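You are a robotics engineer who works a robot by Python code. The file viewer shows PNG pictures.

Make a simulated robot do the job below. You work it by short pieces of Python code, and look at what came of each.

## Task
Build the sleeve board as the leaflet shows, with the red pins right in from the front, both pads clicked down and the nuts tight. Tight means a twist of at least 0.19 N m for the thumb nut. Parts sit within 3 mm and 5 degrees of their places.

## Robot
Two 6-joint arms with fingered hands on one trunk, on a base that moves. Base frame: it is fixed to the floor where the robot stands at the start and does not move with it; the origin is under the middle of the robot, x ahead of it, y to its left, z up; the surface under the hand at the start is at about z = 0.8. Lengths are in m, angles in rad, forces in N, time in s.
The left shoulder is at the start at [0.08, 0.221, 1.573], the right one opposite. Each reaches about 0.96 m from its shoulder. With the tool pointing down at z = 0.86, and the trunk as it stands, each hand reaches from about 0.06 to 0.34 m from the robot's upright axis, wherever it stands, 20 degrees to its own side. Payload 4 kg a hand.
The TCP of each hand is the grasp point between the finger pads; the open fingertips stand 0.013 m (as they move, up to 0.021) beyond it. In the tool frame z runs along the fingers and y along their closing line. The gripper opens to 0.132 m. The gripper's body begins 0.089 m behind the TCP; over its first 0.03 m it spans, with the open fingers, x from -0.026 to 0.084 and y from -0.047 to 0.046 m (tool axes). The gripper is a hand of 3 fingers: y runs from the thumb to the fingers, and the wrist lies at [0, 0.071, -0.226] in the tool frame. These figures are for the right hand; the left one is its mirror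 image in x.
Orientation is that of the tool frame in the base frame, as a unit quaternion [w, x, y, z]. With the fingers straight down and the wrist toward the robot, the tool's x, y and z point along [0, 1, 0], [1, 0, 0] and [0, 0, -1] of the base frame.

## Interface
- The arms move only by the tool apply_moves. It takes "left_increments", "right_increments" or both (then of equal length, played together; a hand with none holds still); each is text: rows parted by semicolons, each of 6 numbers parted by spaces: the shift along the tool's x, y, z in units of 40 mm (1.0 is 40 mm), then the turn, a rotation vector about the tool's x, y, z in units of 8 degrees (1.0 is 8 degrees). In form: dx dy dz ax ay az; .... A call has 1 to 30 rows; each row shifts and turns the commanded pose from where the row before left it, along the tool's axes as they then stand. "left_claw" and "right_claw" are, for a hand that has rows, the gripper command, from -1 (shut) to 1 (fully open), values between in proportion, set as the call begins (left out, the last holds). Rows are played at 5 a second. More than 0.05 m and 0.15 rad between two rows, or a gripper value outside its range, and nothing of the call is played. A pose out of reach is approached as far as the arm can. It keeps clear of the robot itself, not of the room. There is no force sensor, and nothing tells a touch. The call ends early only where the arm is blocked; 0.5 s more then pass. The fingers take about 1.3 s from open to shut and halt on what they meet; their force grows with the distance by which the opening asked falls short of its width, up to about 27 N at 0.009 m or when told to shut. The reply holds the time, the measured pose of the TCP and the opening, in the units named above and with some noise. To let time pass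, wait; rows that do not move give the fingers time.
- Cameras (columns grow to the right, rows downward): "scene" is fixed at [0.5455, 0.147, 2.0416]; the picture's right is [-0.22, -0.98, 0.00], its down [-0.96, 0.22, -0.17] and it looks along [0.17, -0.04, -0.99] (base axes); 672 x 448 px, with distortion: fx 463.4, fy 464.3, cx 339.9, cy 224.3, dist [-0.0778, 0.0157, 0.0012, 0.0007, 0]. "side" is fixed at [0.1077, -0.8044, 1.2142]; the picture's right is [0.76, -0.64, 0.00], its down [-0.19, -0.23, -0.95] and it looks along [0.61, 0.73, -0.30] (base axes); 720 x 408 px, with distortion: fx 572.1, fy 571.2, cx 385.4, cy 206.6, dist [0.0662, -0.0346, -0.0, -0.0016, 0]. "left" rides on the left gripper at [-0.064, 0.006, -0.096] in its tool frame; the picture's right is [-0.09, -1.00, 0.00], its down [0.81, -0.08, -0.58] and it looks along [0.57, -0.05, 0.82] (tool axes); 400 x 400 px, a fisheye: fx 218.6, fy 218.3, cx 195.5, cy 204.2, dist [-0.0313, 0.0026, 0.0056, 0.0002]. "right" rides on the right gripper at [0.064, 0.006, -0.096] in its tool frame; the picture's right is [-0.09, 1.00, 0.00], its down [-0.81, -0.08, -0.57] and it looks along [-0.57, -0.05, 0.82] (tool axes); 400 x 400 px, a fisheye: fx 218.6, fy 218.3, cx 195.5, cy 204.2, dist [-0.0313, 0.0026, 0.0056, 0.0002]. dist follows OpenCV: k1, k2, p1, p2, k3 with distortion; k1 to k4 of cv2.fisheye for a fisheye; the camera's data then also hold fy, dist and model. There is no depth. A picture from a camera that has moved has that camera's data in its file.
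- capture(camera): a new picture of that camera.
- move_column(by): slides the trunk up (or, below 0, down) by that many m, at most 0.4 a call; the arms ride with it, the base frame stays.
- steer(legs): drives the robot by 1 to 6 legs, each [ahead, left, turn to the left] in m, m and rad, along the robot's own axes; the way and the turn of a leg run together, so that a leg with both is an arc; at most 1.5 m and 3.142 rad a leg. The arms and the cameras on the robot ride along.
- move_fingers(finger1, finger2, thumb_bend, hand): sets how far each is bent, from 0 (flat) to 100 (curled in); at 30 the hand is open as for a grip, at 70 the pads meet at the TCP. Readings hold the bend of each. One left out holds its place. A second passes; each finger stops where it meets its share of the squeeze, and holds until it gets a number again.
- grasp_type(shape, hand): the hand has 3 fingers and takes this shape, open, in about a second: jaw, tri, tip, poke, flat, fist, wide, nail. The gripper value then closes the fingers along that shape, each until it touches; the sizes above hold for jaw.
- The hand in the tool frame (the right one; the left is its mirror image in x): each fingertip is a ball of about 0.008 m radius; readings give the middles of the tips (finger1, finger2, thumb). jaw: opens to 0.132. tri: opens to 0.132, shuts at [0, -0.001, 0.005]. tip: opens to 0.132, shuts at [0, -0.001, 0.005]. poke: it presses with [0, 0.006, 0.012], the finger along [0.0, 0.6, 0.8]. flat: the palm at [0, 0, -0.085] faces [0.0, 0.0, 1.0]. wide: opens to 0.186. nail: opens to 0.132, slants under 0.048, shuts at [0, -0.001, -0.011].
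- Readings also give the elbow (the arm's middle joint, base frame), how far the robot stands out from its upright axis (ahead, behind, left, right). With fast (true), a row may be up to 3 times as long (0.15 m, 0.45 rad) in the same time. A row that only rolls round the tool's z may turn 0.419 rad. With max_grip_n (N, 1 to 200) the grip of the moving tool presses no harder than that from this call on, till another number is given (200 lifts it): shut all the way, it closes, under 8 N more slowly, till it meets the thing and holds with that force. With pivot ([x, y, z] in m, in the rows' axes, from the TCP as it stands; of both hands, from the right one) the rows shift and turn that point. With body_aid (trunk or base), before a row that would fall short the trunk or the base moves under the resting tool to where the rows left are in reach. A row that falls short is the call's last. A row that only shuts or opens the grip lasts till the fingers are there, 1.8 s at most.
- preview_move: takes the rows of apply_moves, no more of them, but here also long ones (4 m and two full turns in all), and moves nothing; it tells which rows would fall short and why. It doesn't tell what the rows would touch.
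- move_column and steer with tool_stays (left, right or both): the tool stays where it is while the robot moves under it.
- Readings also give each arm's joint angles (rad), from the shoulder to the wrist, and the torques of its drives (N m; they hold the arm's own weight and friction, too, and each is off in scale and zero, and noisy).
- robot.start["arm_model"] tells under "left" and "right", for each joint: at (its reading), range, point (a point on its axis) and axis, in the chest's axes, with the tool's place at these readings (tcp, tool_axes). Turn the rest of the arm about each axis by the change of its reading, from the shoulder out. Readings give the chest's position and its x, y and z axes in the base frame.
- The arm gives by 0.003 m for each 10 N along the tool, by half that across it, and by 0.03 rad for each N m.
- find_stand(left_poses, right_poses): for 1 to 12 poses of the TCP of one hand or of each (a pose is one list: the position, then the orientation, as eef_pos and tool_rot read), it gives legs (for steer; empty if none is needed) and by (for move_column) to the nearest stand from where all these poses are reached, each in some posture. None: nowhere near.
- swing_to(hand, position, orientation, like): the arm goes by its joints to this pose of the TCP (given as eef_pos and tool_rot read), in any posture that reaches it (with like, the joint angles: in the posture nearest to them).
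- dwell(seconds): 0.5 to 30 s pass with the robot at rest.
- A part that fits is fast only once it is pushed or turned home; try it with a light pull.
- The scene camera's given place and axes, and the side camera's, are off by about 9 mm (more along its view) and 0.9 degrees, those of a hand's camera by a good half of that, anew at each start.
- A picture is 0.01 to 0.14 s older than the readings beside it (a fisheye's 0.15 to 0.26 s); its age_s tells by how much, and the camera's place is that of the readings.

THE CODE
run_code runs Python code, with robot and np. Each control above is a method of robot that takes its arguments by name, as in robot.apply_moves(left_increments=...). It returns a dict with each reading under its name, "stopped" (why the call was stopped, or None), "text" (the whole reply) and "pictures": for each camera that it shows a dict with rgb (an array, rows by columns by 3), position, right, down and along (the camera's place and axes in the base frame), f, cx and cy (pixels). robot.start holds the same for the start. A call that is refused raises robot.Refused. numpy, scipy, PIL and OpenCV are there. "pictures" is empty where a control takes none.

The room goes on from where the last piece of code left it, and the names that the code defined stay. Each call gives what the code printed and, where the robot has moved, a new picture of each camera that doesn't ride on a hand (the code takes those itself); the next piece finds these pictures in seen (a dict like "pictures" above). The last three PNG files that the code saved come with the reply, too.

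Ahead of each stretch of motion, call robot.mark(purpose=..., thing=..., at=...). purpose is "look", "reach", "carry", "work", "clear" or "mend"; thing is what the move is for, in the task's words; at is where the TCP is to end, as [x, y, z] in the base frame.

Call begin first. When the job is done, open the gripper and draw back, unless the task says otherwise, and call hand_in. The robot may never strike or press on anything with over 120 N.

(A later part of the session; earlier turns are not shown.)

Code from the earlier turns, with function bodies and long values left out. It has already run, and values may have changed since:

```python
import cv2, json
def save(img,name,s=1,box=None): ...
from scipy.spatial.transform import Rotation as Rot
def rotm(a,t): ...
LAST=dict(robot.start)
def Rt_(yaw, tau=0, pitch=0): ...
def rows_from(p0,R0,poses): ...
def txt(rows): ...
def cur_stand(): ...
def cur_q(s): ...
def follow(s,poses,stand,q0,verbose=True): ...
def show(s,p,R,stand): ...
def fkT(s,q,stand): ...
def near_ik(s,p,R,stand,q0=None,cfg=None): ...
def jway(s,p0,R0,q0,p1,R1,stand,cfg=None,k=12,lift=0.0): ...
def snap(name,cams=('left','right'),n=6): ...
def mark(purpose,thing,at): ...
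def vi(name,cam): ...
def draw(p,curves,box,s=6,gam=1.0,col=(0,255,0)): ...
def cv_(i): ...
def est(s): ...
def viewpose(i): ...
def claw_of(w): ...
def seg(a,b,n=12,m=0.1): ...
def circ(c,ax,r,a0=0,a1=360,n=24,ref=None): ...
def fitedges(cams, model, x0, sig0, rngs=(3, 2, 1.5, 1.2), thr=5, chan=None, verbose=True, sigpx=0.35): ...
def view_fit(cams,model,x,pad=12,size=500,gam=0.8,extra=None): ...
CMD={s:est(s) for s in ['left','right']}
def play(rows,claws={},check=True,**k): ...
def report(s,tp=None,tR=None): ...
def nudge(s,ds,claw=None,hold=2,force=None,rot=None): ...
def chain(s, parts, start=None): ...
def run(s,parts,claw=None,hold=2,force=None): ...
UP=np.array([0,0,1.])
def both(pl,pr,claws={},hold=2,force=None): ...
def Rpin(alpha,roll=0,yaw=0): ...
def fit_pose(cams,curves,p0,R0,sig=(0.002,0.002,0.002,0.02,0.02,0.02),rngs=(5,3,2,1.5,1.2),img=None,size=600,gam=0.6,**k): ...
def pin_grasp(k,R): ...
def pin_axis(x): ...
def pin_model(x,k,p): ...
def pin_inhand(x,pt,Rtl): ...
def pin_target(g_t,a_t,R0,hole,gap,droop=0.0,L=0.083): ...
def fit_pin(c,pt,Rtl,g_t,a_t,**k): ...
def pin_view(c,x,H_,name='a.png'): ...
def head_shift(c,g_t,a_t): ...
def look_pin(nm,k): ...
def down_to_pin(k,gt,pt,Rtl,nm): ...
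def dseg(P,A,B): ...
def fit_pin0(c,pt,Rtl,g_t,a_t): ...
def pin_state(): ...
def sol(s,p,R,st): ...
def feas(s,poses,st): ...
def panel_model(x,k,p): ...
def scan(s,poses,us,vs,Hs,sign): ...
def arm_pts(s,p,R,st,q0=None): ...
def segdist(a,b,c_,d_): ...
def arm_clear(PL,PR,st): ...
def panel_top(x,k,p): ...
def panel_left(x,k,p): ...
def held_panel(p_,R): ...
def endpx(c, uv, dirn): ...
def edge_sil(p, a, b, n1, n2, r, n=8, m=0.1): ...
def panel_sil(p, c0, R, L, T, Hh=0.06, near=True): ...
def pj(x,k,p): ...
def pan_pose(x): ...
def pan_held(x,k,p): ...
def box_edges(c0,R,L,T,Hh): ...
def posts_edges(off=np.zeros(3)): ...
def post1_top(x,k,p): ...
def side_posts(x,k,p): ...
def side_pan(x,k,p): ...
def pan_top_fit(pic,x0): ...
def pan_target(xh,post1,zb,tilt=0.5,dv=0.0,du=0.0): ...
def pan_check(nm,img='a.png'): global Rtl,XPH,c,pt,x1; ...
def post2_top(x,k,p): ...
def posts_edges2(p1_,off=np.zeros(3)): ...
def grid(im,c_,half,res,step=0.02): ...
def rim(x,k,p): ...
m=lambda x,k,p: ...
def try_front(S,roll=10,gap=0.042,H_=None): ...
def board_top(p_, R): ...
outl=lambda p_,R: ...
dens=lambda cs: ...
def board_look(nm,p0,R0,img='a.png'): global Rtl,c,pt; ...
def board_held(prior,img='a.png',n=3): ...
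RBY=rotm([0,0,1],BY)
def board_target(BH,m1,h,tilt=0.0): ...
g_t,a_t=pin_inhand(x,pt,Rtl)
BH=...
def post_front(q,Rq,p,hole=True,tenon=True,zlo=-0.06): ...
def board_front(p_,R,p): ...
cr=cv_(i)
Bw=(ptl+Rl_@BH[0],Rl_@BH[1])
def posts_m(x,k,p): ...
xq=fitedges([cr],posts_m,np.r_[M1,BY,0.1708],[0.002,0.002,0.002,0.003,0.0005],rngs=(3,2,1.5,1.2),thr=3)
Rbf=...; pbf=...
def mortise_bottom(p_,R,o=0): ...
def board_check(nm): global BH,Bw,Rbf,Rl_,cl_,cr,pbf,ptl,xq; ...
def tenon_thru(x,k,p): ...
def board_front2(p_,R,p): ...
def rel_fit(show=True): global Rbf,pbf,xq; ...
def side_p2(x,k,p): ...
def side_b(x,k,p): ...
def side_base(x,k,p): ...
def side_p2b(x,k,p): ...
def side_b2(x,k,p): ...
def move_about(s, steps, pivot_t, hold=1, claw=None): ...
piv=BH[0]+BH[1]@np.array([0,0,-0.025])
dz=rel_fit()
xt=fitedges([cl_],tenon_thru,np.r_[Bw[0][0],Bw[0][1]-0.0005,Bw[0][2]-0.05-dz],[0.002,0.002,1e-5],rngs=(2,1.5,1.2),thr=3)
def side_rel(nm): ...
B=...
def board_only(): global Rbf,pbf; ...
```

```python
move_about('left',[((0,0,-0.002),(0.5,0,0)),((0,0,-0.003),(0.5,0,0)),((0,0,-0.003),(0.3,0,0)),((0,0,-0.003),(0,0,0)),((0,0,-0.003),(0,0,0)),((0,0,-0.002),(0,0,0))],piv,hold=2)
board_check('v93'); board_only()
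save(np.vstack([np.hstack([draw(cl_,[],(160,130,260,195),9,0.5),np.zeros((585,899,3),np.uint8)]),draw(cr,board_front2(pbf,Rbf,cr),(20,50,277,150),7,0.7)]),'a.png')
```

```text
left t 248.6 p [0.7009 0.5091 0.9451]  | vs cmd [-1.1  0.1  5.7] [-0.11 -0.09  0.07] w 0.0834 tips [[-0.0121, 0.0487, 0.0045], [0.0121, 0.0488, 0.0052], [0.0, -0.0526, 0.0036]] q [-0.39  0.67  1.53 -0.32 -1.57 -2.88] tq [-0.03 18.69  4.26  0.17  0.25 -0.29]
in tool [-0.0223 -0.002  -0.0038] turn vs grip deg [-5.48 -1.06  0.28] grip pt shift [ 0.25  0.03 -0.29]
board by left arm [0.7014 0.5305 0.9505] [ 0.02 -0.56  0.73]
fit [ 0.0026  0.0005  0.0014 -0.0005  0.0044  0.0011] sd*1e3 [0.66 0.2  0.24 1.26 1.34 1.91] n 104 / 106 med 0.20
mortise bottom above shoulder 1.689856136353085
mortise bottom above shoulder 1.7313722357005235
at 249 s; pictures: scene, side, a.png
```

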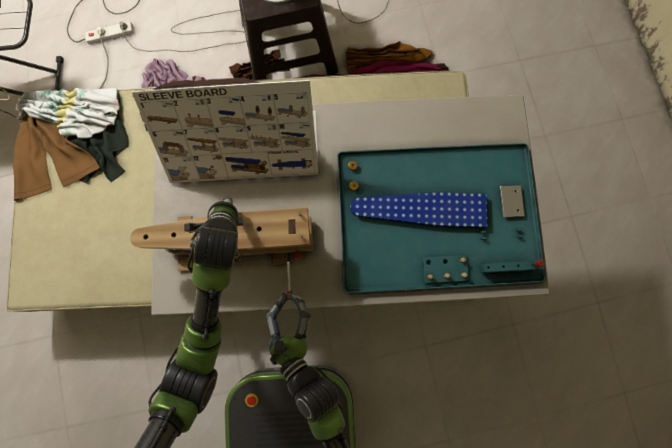

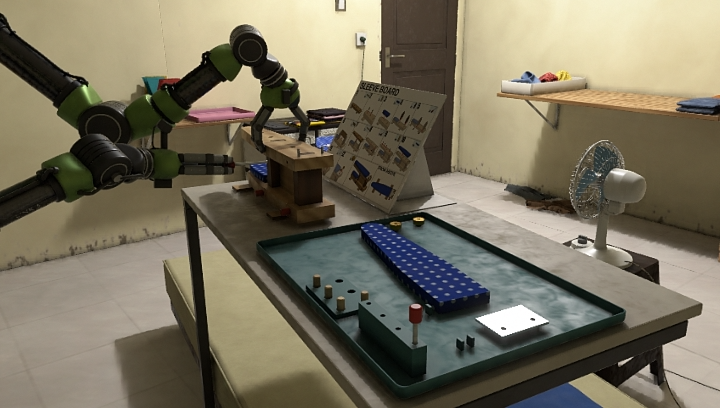

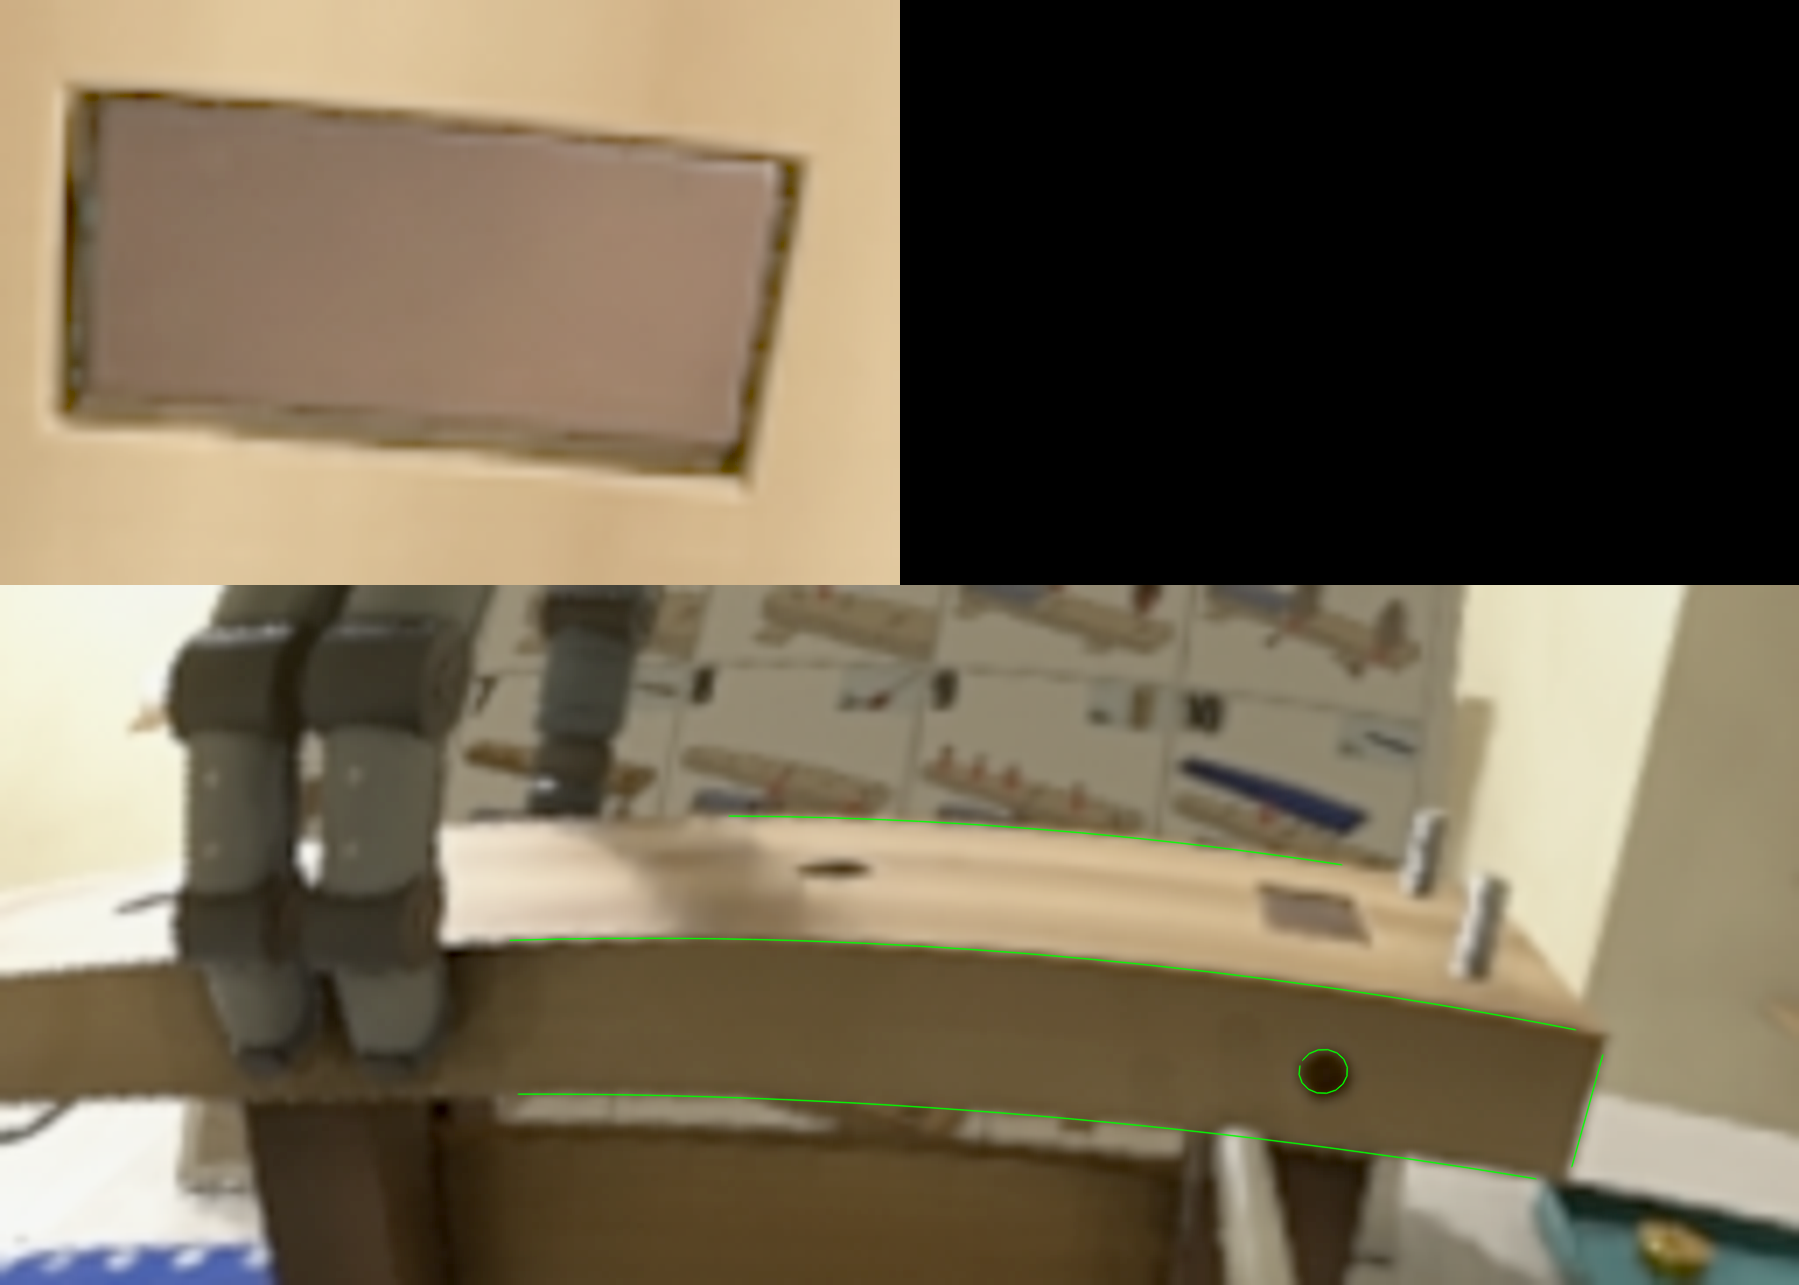

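```python
i=vi('v93','right'); c=cv_(i); pt,Rtl=viewpose(i)
x=fit_pin0(c,pt,Rtl,g_t,a_t); g_t,a_t=pin_inhand(x,pt,Rtl); print('tip',x[:3]+pin_axis(x)*x[5],g_t,a_t)
RB=rotm([0,0,1],0.0135); e=RB[:,0]
TB=np.array([0.7025,0.531,0.9502])
def tb_model(o,hole):
    def m(x,k,p):
        f=lambda a,b,z:TB+RB@np.array([a+x[2],b+x[0],z+x[1]])
        if o==0: cs=[seg(f(-0.045,-0.06,0),f(-0.045,-0.008,0),20,0),seg(f(-0.016,-0.0086,0),f(0.016,-0.0086,0),10,0),seg(f(-0.016,0.0086,0),f(0.016,0.0086,0),10,0)]
        else: cs=[seg(f(-0.045,-0.205,0),f(-0.045,-0.12,0),24,0),seg(f(-0.045,-0.21,-0.003),f(-0.045,-0.21,-0.022),12,0),seg(f(-0.043,-0.21,0),f(0.0,-0.21,0),8,0)]
        if hole: cs=[circ(f(-0.045,o,-0.013),e,0.0035,0,345,24)]
        return cs
    return m
def tb_fit(c,o,hole): return fitedges([c],tb_model(o,hole),[0,0,0],[0.003,0.003,1e-5],rngs=(4,2,1.5,1.2),thr=2)
xh_=tb_fit(c,-0.17,True); xr=tb_fit(c,-0.17,False); dref=xh_[:2]-xr[:2]
hv=TB+RB@np.array([-0.045,-0.17+xh_[0],-0.013+xh_[1]]); print(hv,dref)
def go_tip(hv,gap=0.004):
    p1,R1=pin_target(g_t,a_t,Rtl,hv,gap,0.3)
    pe,Re=est('right'); pc,Rc=CMD['right']; print('view-est',(pt-pe)*1000, 'view-cmd',(pt-pc)*1000)
    tgt=p1+(pe-pt)*0.7+(pc-pe)*0.3; Rg_=R1@Rtl.T@Rc
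    run('right',[([(tgt,Rg_)],dict(n=4,ease=1))],hold=3)
def tip_check2(nm,o):
    global c,pt,Rtl,x
    snap(nm,('right',),n=10); i=vi(nm,'right'); c=cv_(i); pt,Rtl=viewpose(i)
    x=fit_pin(c,pt,Rtl,g_t,a_t); print('tip',x[:3]+pin_axis(x)*x[5],pin_inhand(x,pt,Rtl))
    xr=tb_fit(c,o,False); hv=TB+RB@np.array([-0.045,o+xr[0]+dref[0],-0.013+xr[1]+dref[1]]); d=x[:3]+pin_axis(x)*x[5]-hv; print('tip-hole',d*1000); pin_view(c,x,hv); return d
mark('carry','red pin',hv-e*0.018)
go_tip(hv); d=tip_check2('v94',-0.17)
```

```text
tip [0.6218 0.3748 0.9404] [0.0015 0.0033 0.0029] [ 0.096  -0.0477  0.9942]
fit [ 0.0002  0.0005 -0.    ] sd*1e3 [0.11 0.11 0.01] n 24 / 24 med 0.09
fit [0.001  0.0012 0.    ] sd*1e3 [0.11 0.08 0.01] n 43 / 44 med 0.08
[0.6598 0.3606 0.9377] [-0.0008 -0.0007]
view-est [0.4168 0.1273 0.3606] view-cmd [0.8469 0.5481 0.1692]
right t 250.1 p [0.5702 0.3623 0.9356] err mm [ 0.7 -0.  -0.3] deg [ 0.14  0.03 -0.1 ] | vs cmd [ 0.7 -0.  -0.3] [ 0.14  0.03 -0.1 ] w 0.008 tips [[0.0119, 0.0101, 0.004], [-0.0125, 0.0082, 0.0055], [-0.0005, -0.0117, 0.0037]] q [-0.22 -0.38  2.25  0.7  -0.66  0.76] tq [-0.53  5.79  7.18  0.53  0.97 -0.23]
fit [ 0.5727  0.3589  0.938   0.0132 -0.0088  0.083 ] sd*1e3 [0.26 0.14 0.25 2.55 2.81 0.1 ] n 34 / 43 med 0.19
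tip [0.6557 0.36   0.9373] (array([0.0015, 0.0035, 0.003 ]), array([ 0.0909, -0.0497,  0.9946]))
fit [-0.0001  0.0013  0.    ] sd*1e3 [0.09 0.06 0.01] n 44 / 44 med 0.09
tip-hole [-4.1449  0.438  -0.5124]
at 250 s; pictures: scene, side, a.png
```

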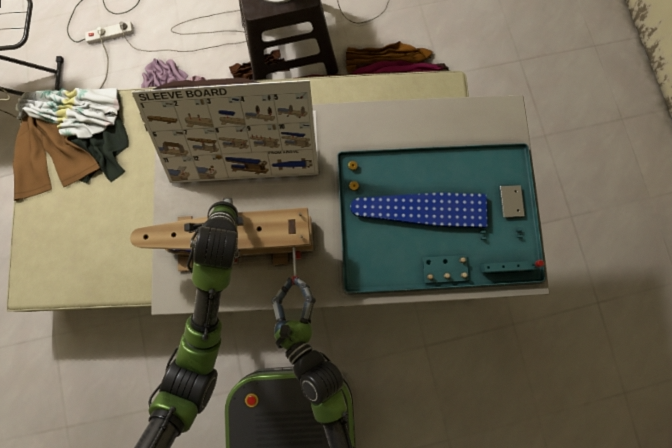

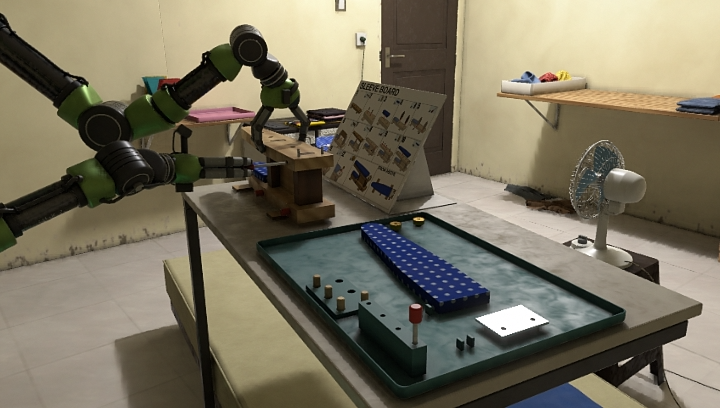

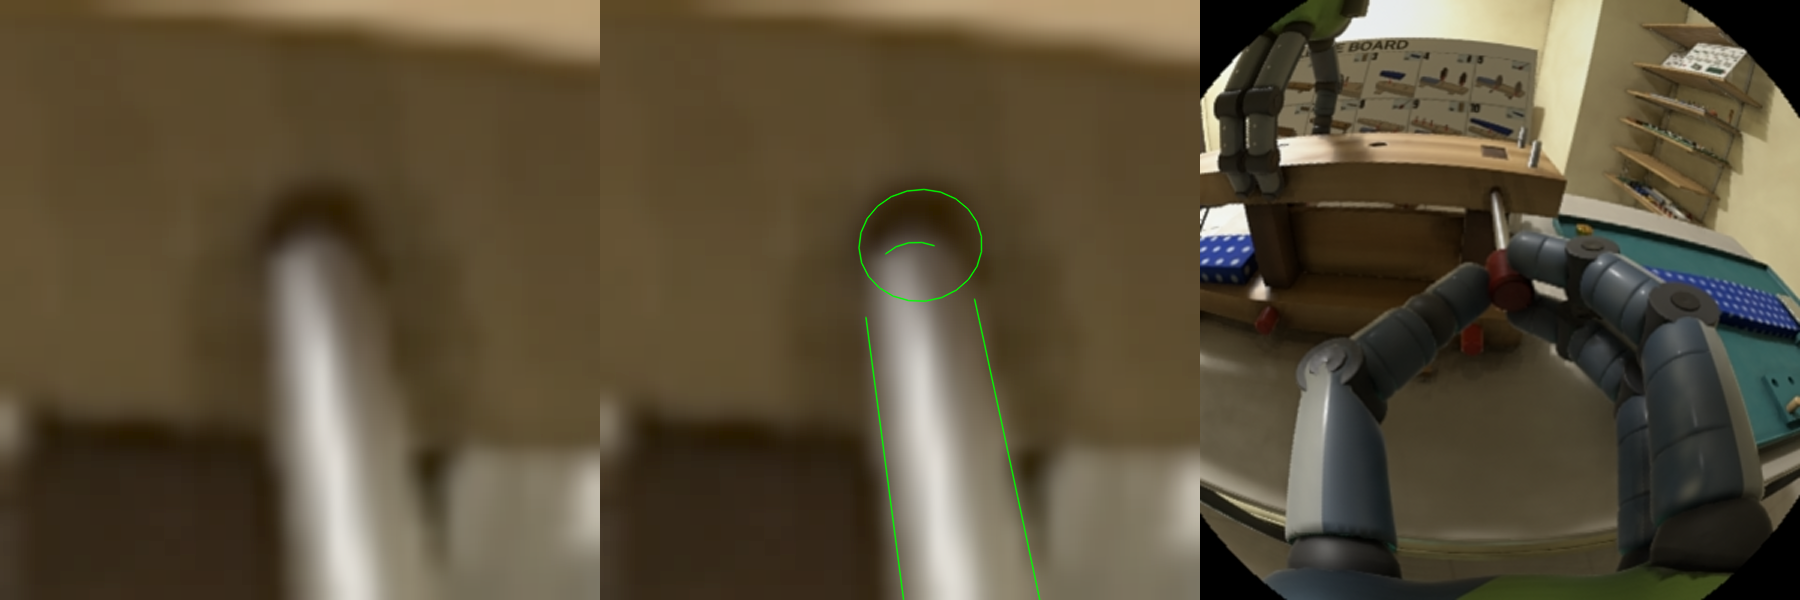

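```python
mark('work','red pin',CMD['right'][0]+e*0.074)
def push_pin(d,final=0.0025):
    tot=-d@e+0.070
    nudge('right',[np.array([0.001,-d[1],-d[2]]),e*0.002,e*0.002,e*0.003],hold=1); done=0.008
    lag,sl,c=pin_state()
    if not(lag<0.0022 and sl>-0.0015): return False
    nudge('right',[e*0.006]*3+[e*0.004]*3,hold=1); done+=0.030; lag,sl,c=pin_state()
    if not(lag<0.0025 and sl>-0.0015): return False
    rest=tot-done+final; w=np.array([0.7,1,1,1,0.8,0.5,0.4]); nudge('right',[e*rest*a/w.sum() for a in w],hold=2); pin_state(); return True
ok=push_pin(d); print(ok)
def gap2(nm,o):
    global c,pt,Rtl
    snap(nm,('right',),n=6); i=vi(nm,'right'); c=cv_(i); pt,Rtl=viewpose(i); hs=head_shift(c,g_t,a_t)
    m=lambda x,k,p:[seg(TB+RB@np.array([-0.045+x[0],o+0.015,0]),TB+RB@np.array([-0.045+x[0],o+0.06,0]),20,0)]
    b=fitedges([c],m,[0],[0.005],rngs=(4,2,1.2),thr=3,verbose=False)[0]; hb=pt+Rtl@g_t+e*(0.013+hs[0])
    print('gap %.1f'%(((TB+RB@np.array([-0.045+b,o,0])-hb)@e)*1000),'z',hb[2])
    save(np.hstack([draw(c,m([b],0,c),(150,110,250,210),8,0.7),cv2.resize(c['rgb'],(800,800),interpolation=cv2.INTER_CUBIC)]),'a.png')
gap2('v95',-0.17)
```

```text
right t 251.4 p [0.5779 0.3624 0.9372]  | vs cmd [0.4 0.4 0.7] [ 0.09  0.05 -0.07] w 0.008 tips [[0.0119, 0.0101, 0.004], [-0.0125, 0.0082, 0.0055], [-0.0005, -0.0117, 0.0037]] q [-0.21 -0.35  2.23  0.69 -0.67  0.76] tq [ 0.01  6.14  7.01  0.62  0.85 -0.21]
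lag -0.4 slip -0.4
right t 252.9 p [0.607  0.3632 0.9361]  | vs cmd [-0.5  0.8 -0.4] [ 0.12  0.12 -0.08] w 0.008 tips [[0.0119, 0.0101, 0.004], [-0.0125, 0.0082, 0.0055], [-0.0005, -0.0117, 0.0037]] q [-0.19 -0.27  2.17  0.7  -0.7   0.76] tq [-0.19  7.72  7.07  0.53  0.85 -0.19]
lag 0.5 slip -0.5
right t 254.8 p [0.6441 0.3635 0.9354]  | vs cmd [-1.9  0.7 -1.1] [ 0.13  0.06 -0.06] w 0.0081 tips [[0.0119, 0.0101, 0.004], [-0.0125, 0.0082, 0.0055], [-0.0005, -0.0117, 0.0037]] q [-0.17 -0.17  2.08  0.72 -0.72  0.75] tq [-0.48 10.83  6.79  0.61  0.91 -0.25]
lag 1.9 slip -0.6
True
gap 2.7 z 0.9379283548487809
at 255 s; pictures: scene, side, a.png
```

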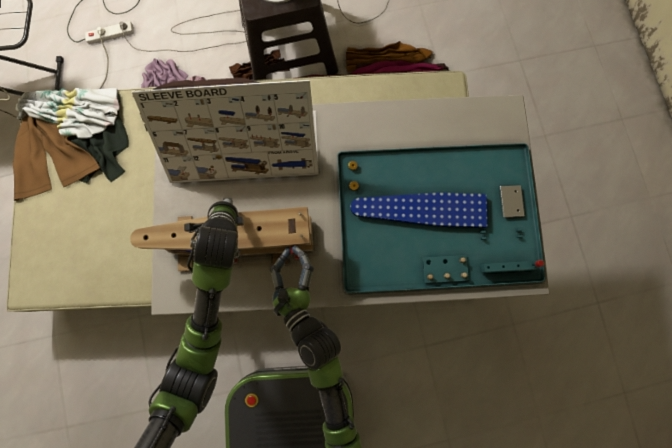

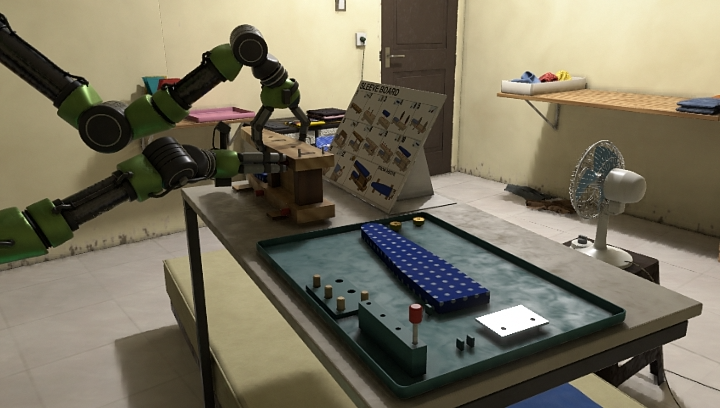

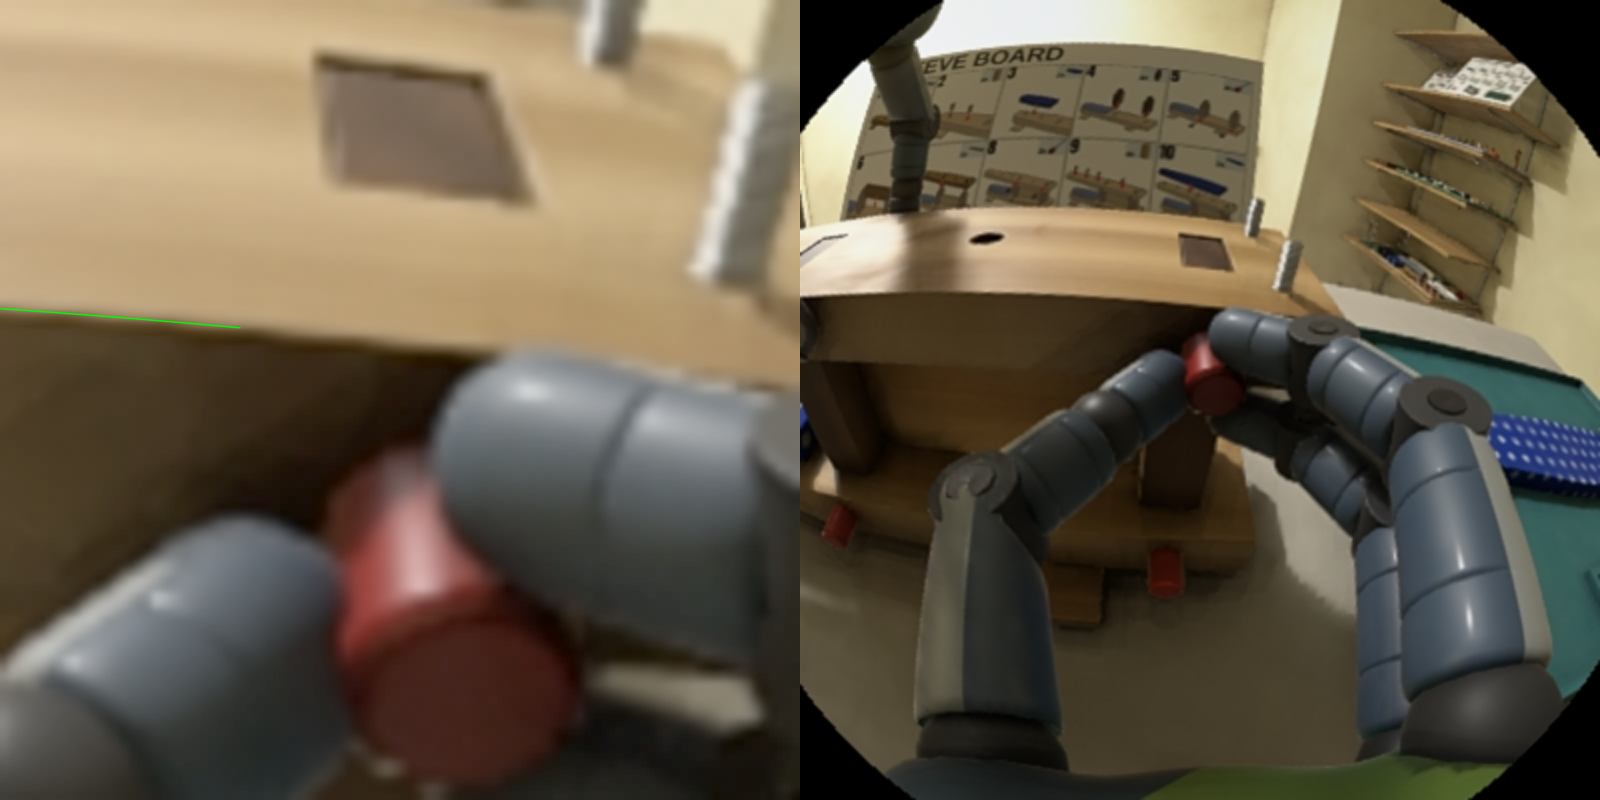

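```python
c_a=c
nudge('right',[e*0.0022],hold=2); pin_state(); gap2('v96',-0.17)
save(np.hstack([draw(c_a,[],(165,130,245,210),10,0.6),draw(c,[],(165,130,245,210),10,0.6)]),'a.png')
print(est('left')[0])
```

```text
right t 255.5 p [0.6472 0.3644 0.9364]  | vs cmd [-1.1  1.4 -0.1] [ 0.11  0.01 -0.05] w 0.0082 tips [[0.0119, 0.0101, 0.004], [-0.0125, 0.0082, 0.0055], [-0.0005, -0.0117, 0.0037]] q [-0.17 -0.16  2.08  0.72 -0.72  0.75] tq [-0.43 11.63  6.07  0.67  0.94 -0.28]
lag 1.1 slip -1.0
gap 2.0 z 0.9379812732808638
[0.7022 0.5099 0.9456]
at 256 s; pictures: scene, side, a.png
```

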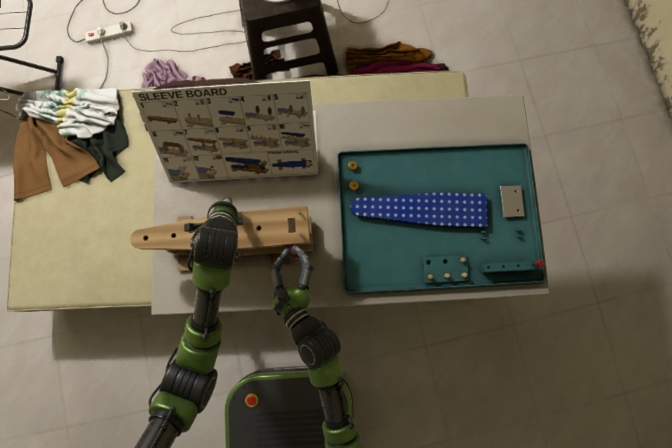

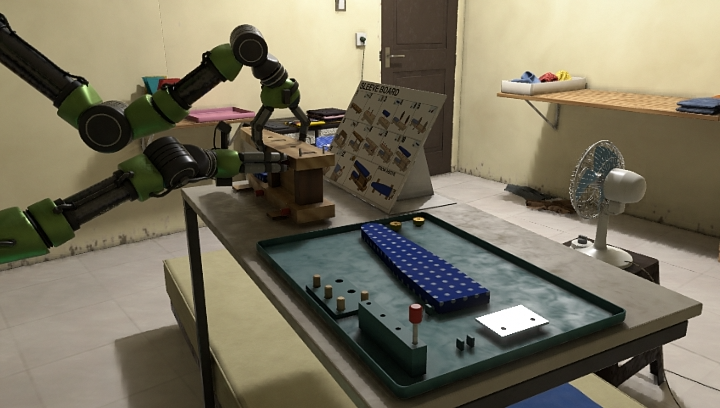

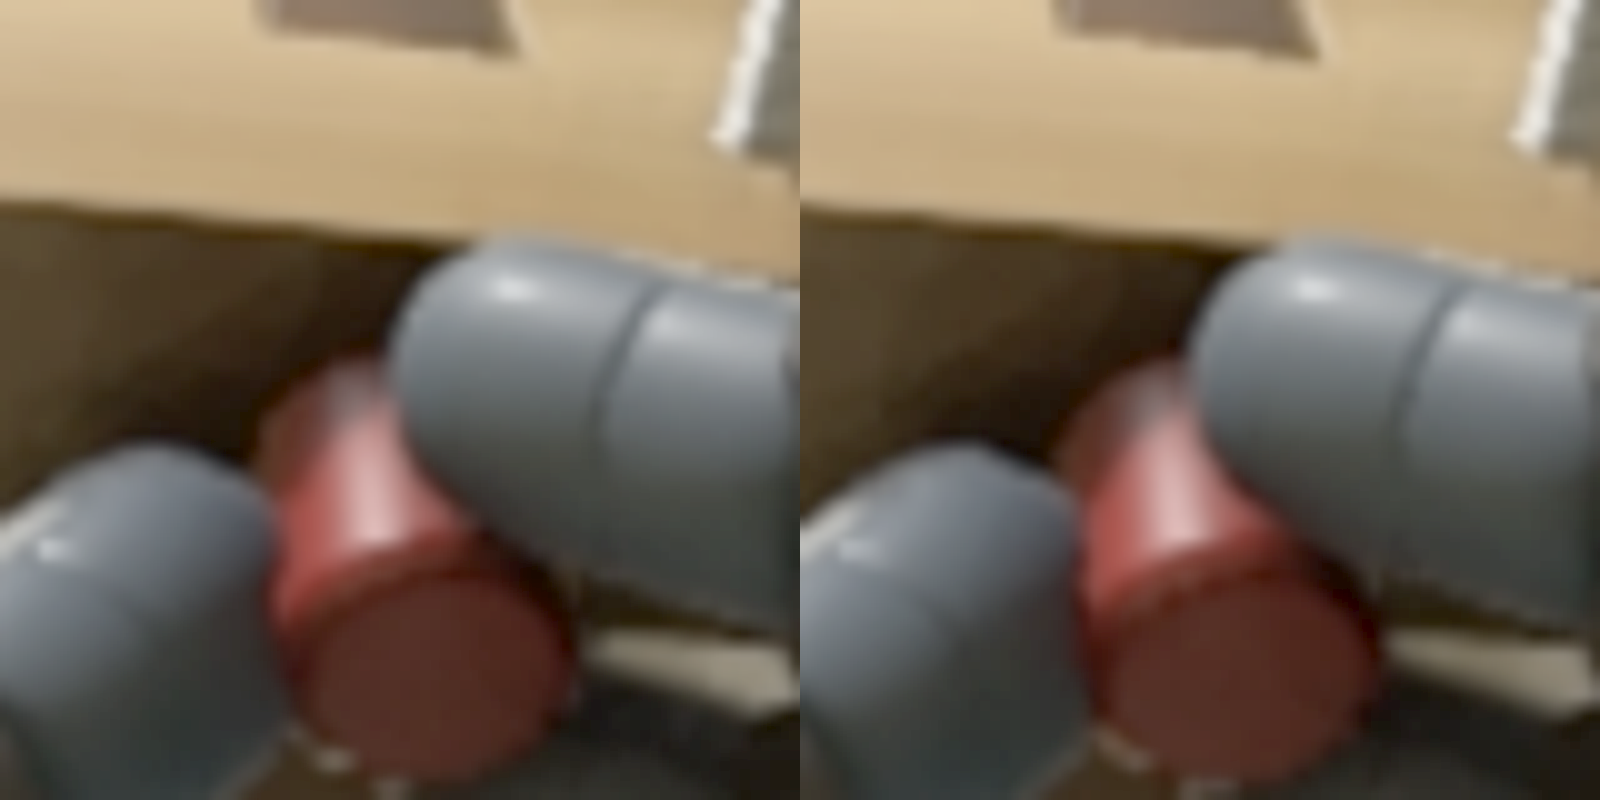

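```python
st=cur_stand()
for q_ in([0.12,0.5,1.95,-0.4,-1.75,-2.6],[0.1,0.55,1.9,-0.35,-1.8,-2.6],[0.05,0.5,1.95,-0.35,-1.8,-2.6]):
    p_,R_=fkT('left',np.array(q_),st); print(q_,p_.round(3),R_[:,2].round(2),R_[:,1].round(2))
parkL,RparkL=fkT('left',np.array([0.08,0.52,1.92,-0.35,-1.8,-2.6]),st); print(parkL)
RPK4=Rt_(-165,-5); g4=pin_grasp(3,RPK4)+np.array([-0.0015,0,0]); hov=g4+UP*0.024; show('right',hov,RPK4,st)
pl,Rl=CMD['left']; pl=pl+UP*0.005; pr,Rr=CMD['right']; pr=pr-e*0.003
WL=[(pl+UP*0.03,Rl),(pl+np.array([0,0.02,0.06]),Rl),(parkL,RparkL)]
pb=pr-e*0.04
way,_=jway('right',pb,Rr,near_ik('right',pb,Rr,st,cur_q('right')),hov+UP*0.015,RPK4,st,k=4)
WR=[(pr-e*0.02,Rr),(pb,Rr),(np.array([0.60,0.22,0.945]),way[0][1]),(np.array([0.60,0.05,0.95]),way[1][1]),(np.array([0.595,-0.12,0.945]),way[2][1]),(hov+np.array([0,0.012,0.012]),RPK4),(hov,RPK4)]
rowsR,PR=chain('right',[(WR,dict(ease=2))],start=(pr,Rr)); rowsL,PL=chain('left',[(WL,dict(ease=2,n=12))],start=(pl,Rl))
print(len(rowsR),follow('right',PR,st,cur_q('right'),False),follow('left',PL,st,cur_q('left'),False)); print(arm_clear(PL,PR,st).round(3))
print(robot.preview_move(right_increments=txt(rowsR))['text'][:200])
H3=TB+RB@np.array([-0.045,0,-0.013])
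pre3,RIN3=pin_target(g_t,a_t,Rpin(5,14),H3+UP*0.002,0.025); show('right',pre3,RIN3,st)
print(arm_clear([(parkL,RparkL)],[(pre3,RIN3),(pre3+e*0.095,RIN3)],st))
```

```text
[0.12, 0.5, 1.95, -0.4, -1.75, -2.6] [0.641 0.799 0.982] [ 0.14 -0.03 -0.99] [-0.66 -0.75 -0.07]
[0.1, 0.55, 1.9, -0.35, -1.8, -2.6] [0.65  0.777 0.989] [ 0.1  -0.09 -0.99] [-0.7  -0.72 -0.  ]
[0.05, 0.5, 1.95, -0.35, -1.8, -2.6] [0.638 0.749 0.977] [ 0.09 -0.09 -0.99] [-0.73 -0.68 -0.  ]
[0.6428 0.7651 0.9786]
right [ 0.591  -0.2551  0.9165] [ 0.92  1.05  0.69  0.67 -1.52  2.04] m 0.48 B m 0.39 elb [ 0.32 -0.02  1.12]
20 (array([ 0.9238,  1.0501,  0.6938,  0.6659, -1.5228,  2.0394]), np.float64(0.2518116379638893), np.float64(0.2327572881451041)) (array([ 0.0801,  0.5201,  1.9199, -0.3499, -1.8001, -2.6   ]), np.float64(0.06172053514032294), np.float64(0.06087953781339017))
[0.085 0.104 0.149 0.19  0.233 0.281 0.305 0.31  0.311 0.312 0.312 0.312 0.312 0.312 0.312 0.312 0.312 0.312 0.312 0.312]
every row is in reach
right fingertips at the last pose, as now bent (base frame): [[0.532, -0.367, 0.911], [0.532, -0.343, 0.912], [0.552, -0.353, 0.913]]
right [0.5466 0.532  0.9372] [-0.81 -0.18  2.09 -0.31 -0.58  1.74] m 0.48 B m 0.03 elb [0.09 0.23 0.89]
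[0.0936 0.132 ]
at 256 s; pictures: scene, side
```

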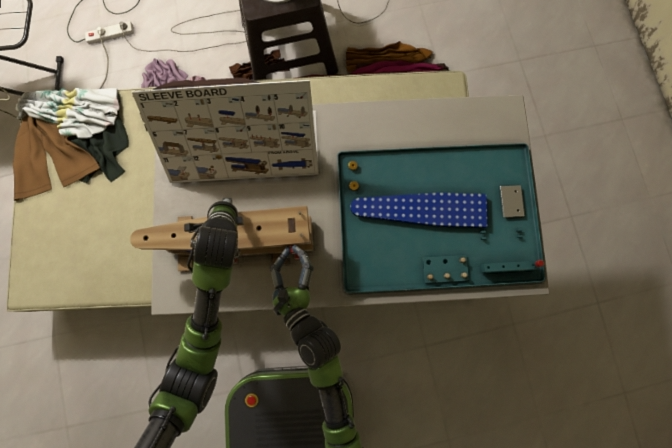

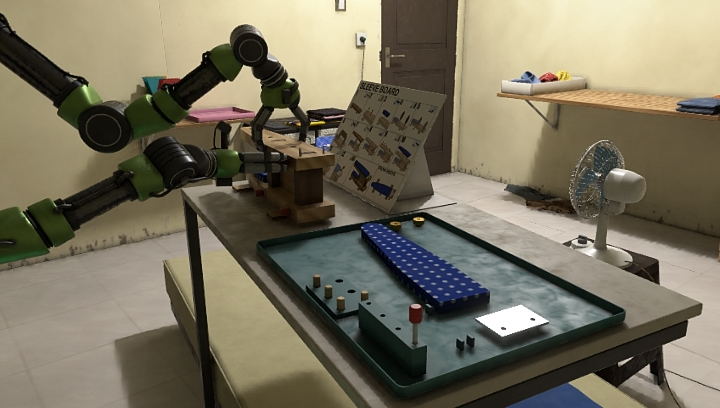

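```python
parkL=parkL+np.array([-0.005,0,0.03]); show('left',parkL,RparkL,st)
WL=[(pl+UP*0.03,Rl),(pl+np.array([0,0.02,0.058]),Rl),(parkL,RparkL)]
mark('clear','top board and red pin',pb)
both([([(pl,Rl)],dict(n=1,ease=0))],[([(pr+e*0.001,Rr)],dict(n=1,ease=0))],claws={'left':claw_of(0.104),'right':claw_of(0.024)},hold=2)
print(LAST['left_grip_width'],LAST['right_grip_width'])
mark('reach','red pin',g4)
both([(WL,dict(ease=2,n=12))],[(WR,dict(ease=2))],hold=2)
gt,pt,Rtl,xp_=look_pin('v97',3)
d=down_to_pin(3,gt,pt,Rtl,'v98')
if np.abs(d).max()<0.0035:
    nudge('right',[d*0.55],claw=claw_of(0.003),hold=4,force=16)
    gt,pt,Rtl,xp_=look_pin('v99',3)
```

```text
left [0.6378 0.7651 1.0086] [ 0.08  0.57  1.95 -0.36 -1.87 -2.63] m 0.13 B m 0.08 elb [0.34 0.72 0.98]
left t 256.7 p [0.7013 0.5095 0.9453] err mm [-0.7  0.5  1. ] deg [0.18 0.16 0.05] | vs cmd [-0.7  0.5  1. ] [0.18 0.16 0.05] w 0.1032 tips [[-0.0117, 0.0595, 0.0044], [0.0119, 0.06, 0.0045], [-0.0006, -0.0613, 0.0036]] q [-0.39  0.67  1.52 -0.32 -1.57 -2.88] tq [ 0.12 23.19  6.98 -0.23  0.44 -0.18]
right t 256.7 p [0.6466 0.3643 0.9363] err mm [ 0.3  1.4 -0.2] deg [0.08 0.05 0.05] | vs cmd [ 0.3  1.4 -0.2] [0.08 0.05 0.05] w 0.0282 tips [[0.0117, 0.0195, 0.0057], [-0.0121, 0.02, 0.0049], [0.0001, -0.0232, 0.0035]] q [-0.17 -0.17  2.08  0.72 -0.73  0.75] tq [-0.28  9.43  6.7   0.79  0.82 -0.3 ]
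0.1032 0.0282
left t 261.3 p [0.6381 0.7673 1.0101] err mm [0.3 2.2 1.5] deg [-0.02  0.1  -0.2 ] | vs cmd [0.3 2.2 1.5] [-0.02  0.1  -0.2 ] w 0.103 tips [[-0.0117, 0.0595, 0.0044], [0.0119, 0.06, 0.0045], [-0.0006, -0.0613, 0.0036]] q [ 0.09  0.57  1.98 -0.35 -1.89 -2.64] tq [-0.45 20.43  5.34 -0.08  0.54 -0.12]
right t 261.3 p [ 0.5921 -0.2541  0.916 ] err mm [ 1.2  1.  -0.5] deg [0.28 0.05 0.1 ] | vs cmd [ 1.2  1.  -0.5] [0.28 0.05 0.1 ] w 0.0245 tips [[0.0117, 0.0195, 0.0057], [-0.0121, 0.02, 0.0049], [-0.0003, -0.0223, 0.0057]] q [ 0.93  1.03  0.74  0.67 -1.55  2.05] tq [ 0.07 27.56  6.56  0.83  0.3  -0.1 ]
fit [ 0.5868 -0.2571  0.8946  0.0077  0.0193] sd*1e3 [0.09 0.23 0.38 0.05 0.24] n 36 / 36 med 0.18
grip pt in tool [0.0049 0.0055 0.0283] view-cmd [ 0.6  1.6 -0.2]
right t 262.7 p [ 0.5913 -0.2584  0.8923] err mm [ 0.8 -1.2  0.1] deg [0.19 0.03 0.21] | vs cmd [ 0.8 -1.2  0.1] [0.19 0.03 0.21] w 0.0245 tips [[0.0117, 0.0195, 0.0057], [-0.0121, 0.02, 0.0049], [-0.0003, -0.0223, 0.0057]] q [ 0.93  1.04  0.65  0.68 -1.49  2.  ] tq [-0.36 28.23  6.01  0.92  0.32 -0.11]
fit [ 0.5866 -0.2565  0.8948  0.0078  0.0195] sd*1e3 [0.1  0.3  0.37 0.06 0.22] n 36 / 36 med 0.21
grip pt in tool [-0.0025  0.0037  0.0051] view-cmd [ 0.4 -1.1  0.4]
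d [-0.908   2.6449 -0.1369]
right t 265.0 p [ 0.5901 -0.2554  0.8908]  | vs cmd [ 0.1  0.4 -1.3] [0.09 0.08 0.19] w 0.0087 tips [[0.0121, 0.0089, 0.0036], [-0.0115, 0.0128, 0.0044], [0.0002, -0.0096, 0.0027]] q [ 0.93  1.02  0.69  0.67 -1.5   2.01] tq [-0.39 27.42  6.39  1.03  0.05  0.05]
fit [ 0.5844 -0.2529  0.8948  0.0077  0.0198] sd*1e3 [0.12 0.33 0.37 0.07 0.26] n 17 / 36 med 0.15
grip pt in tool [-0.0027  0.0042  0.0038] view-cmd [-0.7  1.  -0.8]
at 265 s; pictures: scene, side, a.png
```

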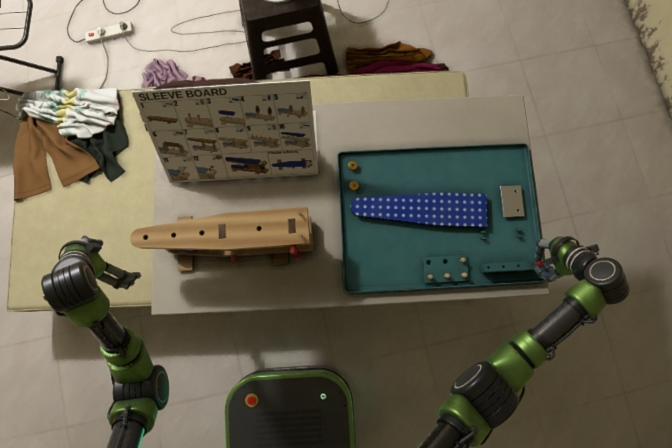

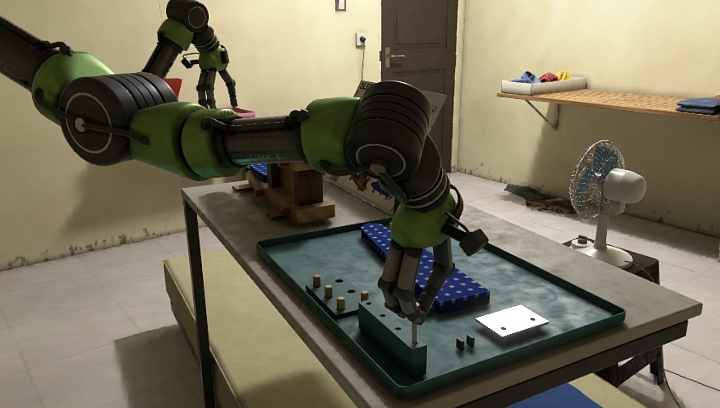

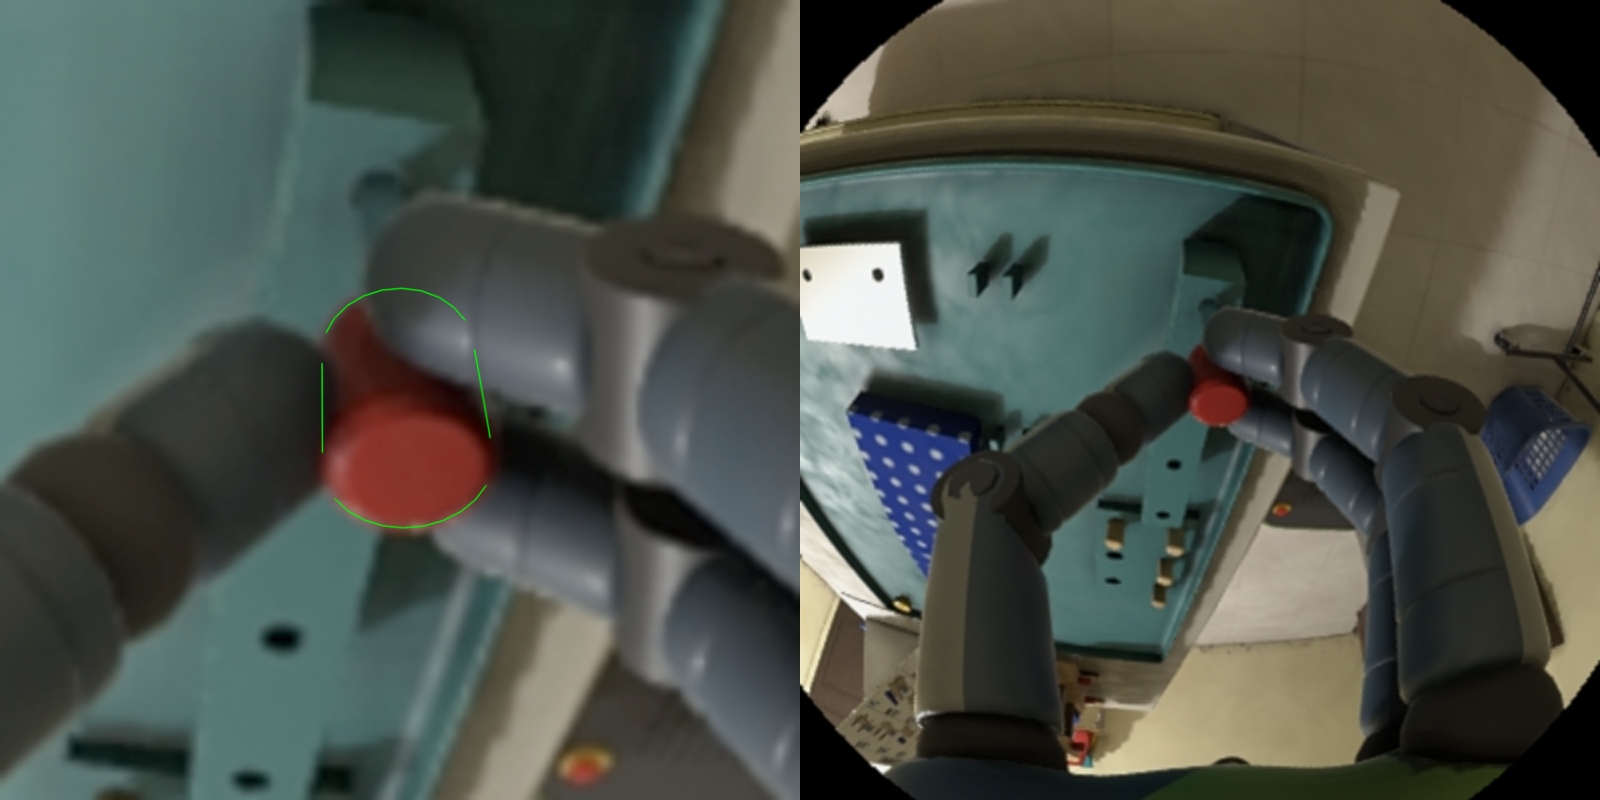

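```python
st=cur_stand(); q0=cur_q('right'); p,R=CMD['right']
a_t=np.array([0.05,-0.045,0.997]); a_t/=np.linalg.norm(a_t); g_t=np.array([0.0,0.004,0.0035])
H3=TB+RB@np.array([-0.044,0,-0.013])
pre3,RIN3=pin_target(g_t,a_t,Rpin(5,14),H3+UP*0.002,0.025)
p1=p+np.array([0,0.0005,0.047])
way,_=jway('right',p1,R,near_ik('right',p1,R,st,q0),pre3,RIN3,st,k=5)
W=[(np.array([0.595,-0.10,0.955]),way[0][1]),(np.array([0.585,0.06,0.96]),way[1][1]),(np.array([0.565,0.22,0.958]),way[2][1]),(np.array([0.542,0.38,0.948]),way[3][1]),(pre3,RIN3)]
parts=[([(p1,R)],dict(n=5,ease=0)),(W,dict(ease=2))]
rows,PP=chain('right',parts); print(len(rows),follow('right',PP,st,q0,False))
print(robot.preview_move(right_increments=txt(rows))['text'][:200])
print(np.array([np.r_[w[0],w[0]+w[1]@(g_t+a_t*0.083)] for w in PP[5:]]).round(3))
```

```text
26 (array([-0.8056, -0.1928,  2.0725, -0.3338, -0.5234,  1.733 ]), np.float64(0.1266695329265799), np.float64(0.23126845694653753))
every row is in reach
right fingertips at the last pose, as now bent (base frame): [[0.635, 0.423, 0.952], [0.632, 0.414, 0.93], [0.637, 0.438, 0.936]]
[[ 0.591 -0.239  0.941  0.59  -0.239  0.855]
 [ 0.593 -0.207  0.945  0.593 -0.211  0.859]
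 [ 0.594 -0.166  0.95   0.596 -0.177  0.864]
 [ 0.595 -0.125  0.953  0.598 -0.143  0.869]
 [ 0.595 -0.084  0.956  0.601 -0.108  0.873]
 [ 0.593 -0.044  0.958  0.604 -0.073  0.877]
 [ 0.59  -0.003  0.959  0.606 -0.037  0.881]
 [ 0.587  0.038  0.96   0.608 -0.     0.885]
 [ 0.583  0.079  0.96   0.61   0.037  0.889]
 [ 0.579  0.119  0.96   0.613  0.076  0.893]
 [ 0.573  0.16   0.959  0.614  0.115  0.898]
 [ 0.568  0.2    0.958  0.616  0.156  0.902]
 [ 0.562  0.241  0.957  0.617  0.197  0.907]
 [ 0.554  0.281  0.955  0.616  0.24   0.911]
 [ 0.547  0.321  0.952  0.615  0.284  0.914]
 [ 0.543  0.362  0.949  0.616  0.329  0.918]
 [ 0.542  0.403  0.947  0.62   0.375  0.923]
 [ 0.542  0.443  0.944  0.625  0.423  0.928]
 [ 0.544  0.484  0.941  0.629  0.472  0.933]
 [ 0.546  0.517  0.939  0.632  0.511  0.937]
 [ 0.547  0.533  0.938  0.634  0.53   0.939]]
at 265 s; pictures: scene, side
```

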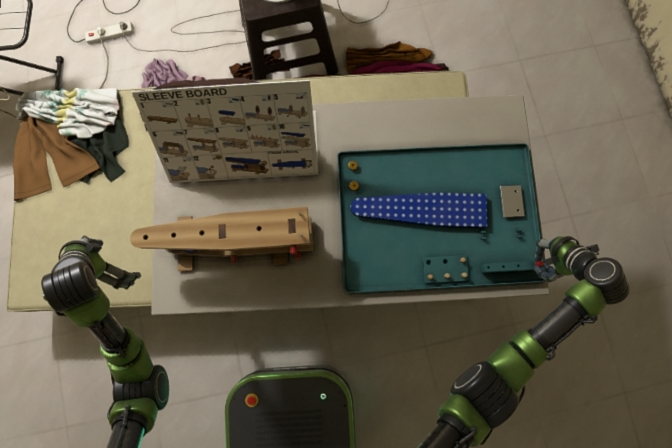

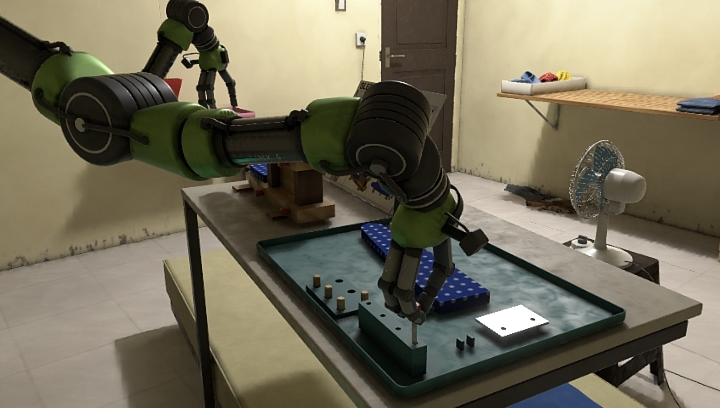

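```python
mark('carry','red pin',pre3+e*0.095)
run('right',parts,hold=2)
snap('v100',('right','left'),n=10); i=vi('v100','right'); c=cv_(i); pt,Rtl=viewpose(i)
x=fit_pin0(c,pt,Rtl,g_t,a_t); print('tip',x[:3]+pin_axis(x)*x[5],pin_inhand(x,pt,Rtl))
xh_=tb_fit(c,0,True); xr=tb_fit(c,0,False); dref=xh_[:2]-xr[:2]
hv=TB+RB@np.array([-0.045,xh_[0],-0.013+xh_[1]]); print(hv,dref); pin_view(c,x,hv)
snap('v100f',('scene','side'),n=12); cs_=cv_(vi('v100f','scene')); cd_=cv_(vi('v100f','side'))
save(view_fit([c,cs_,cd_],pin_model,x,size=600,pad=20,extra=lambda x,k,p:[circ(hv,e,0.0035)]+tb_model(0,False)(xr,0,p)),'b.png')
```

```text
right t 271.4 p [0.5489 0.5333 0.9381] err mm [ 1.7  0.3 -0.3] deg [-0.06 -0.02  0.13] | vs cmd [ 1.7  0.3 -0.3] [-0.06 -0.02  0.13] w 0.0086 tips [[0.0113, 0.0063, 0.0029], [-0.0117, 0.0124, 0.004], [-0.0002, -0.0094, 0.0029]] q [-0.81 -0.2   2.08 -0.34 -0.52  1.73] tq [-0.02  8.65  7.57  0.1   1.17 -0.28]
tip [0.6351 0.5308 0.9393] (array([-0.0018,  0.0049,  0.0031]), array([ 0.0706, -0.049 ,  0.9963]))
fit [-0.0001 -0.0001 -0.    ] sd*1e3 [0.12 0.11 0.01] n 24 / 24 med 0.10
fit [ 0.0008  0.0003 -0.    ] sd*1e3 [0.11 0.08 0.01] n 40 / 40 med 0.10
[0.6575 0.5302 0.9371] [-0.0009 -0.0004]
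at 271 s; pictures: scene, side, a.png, b.png
```

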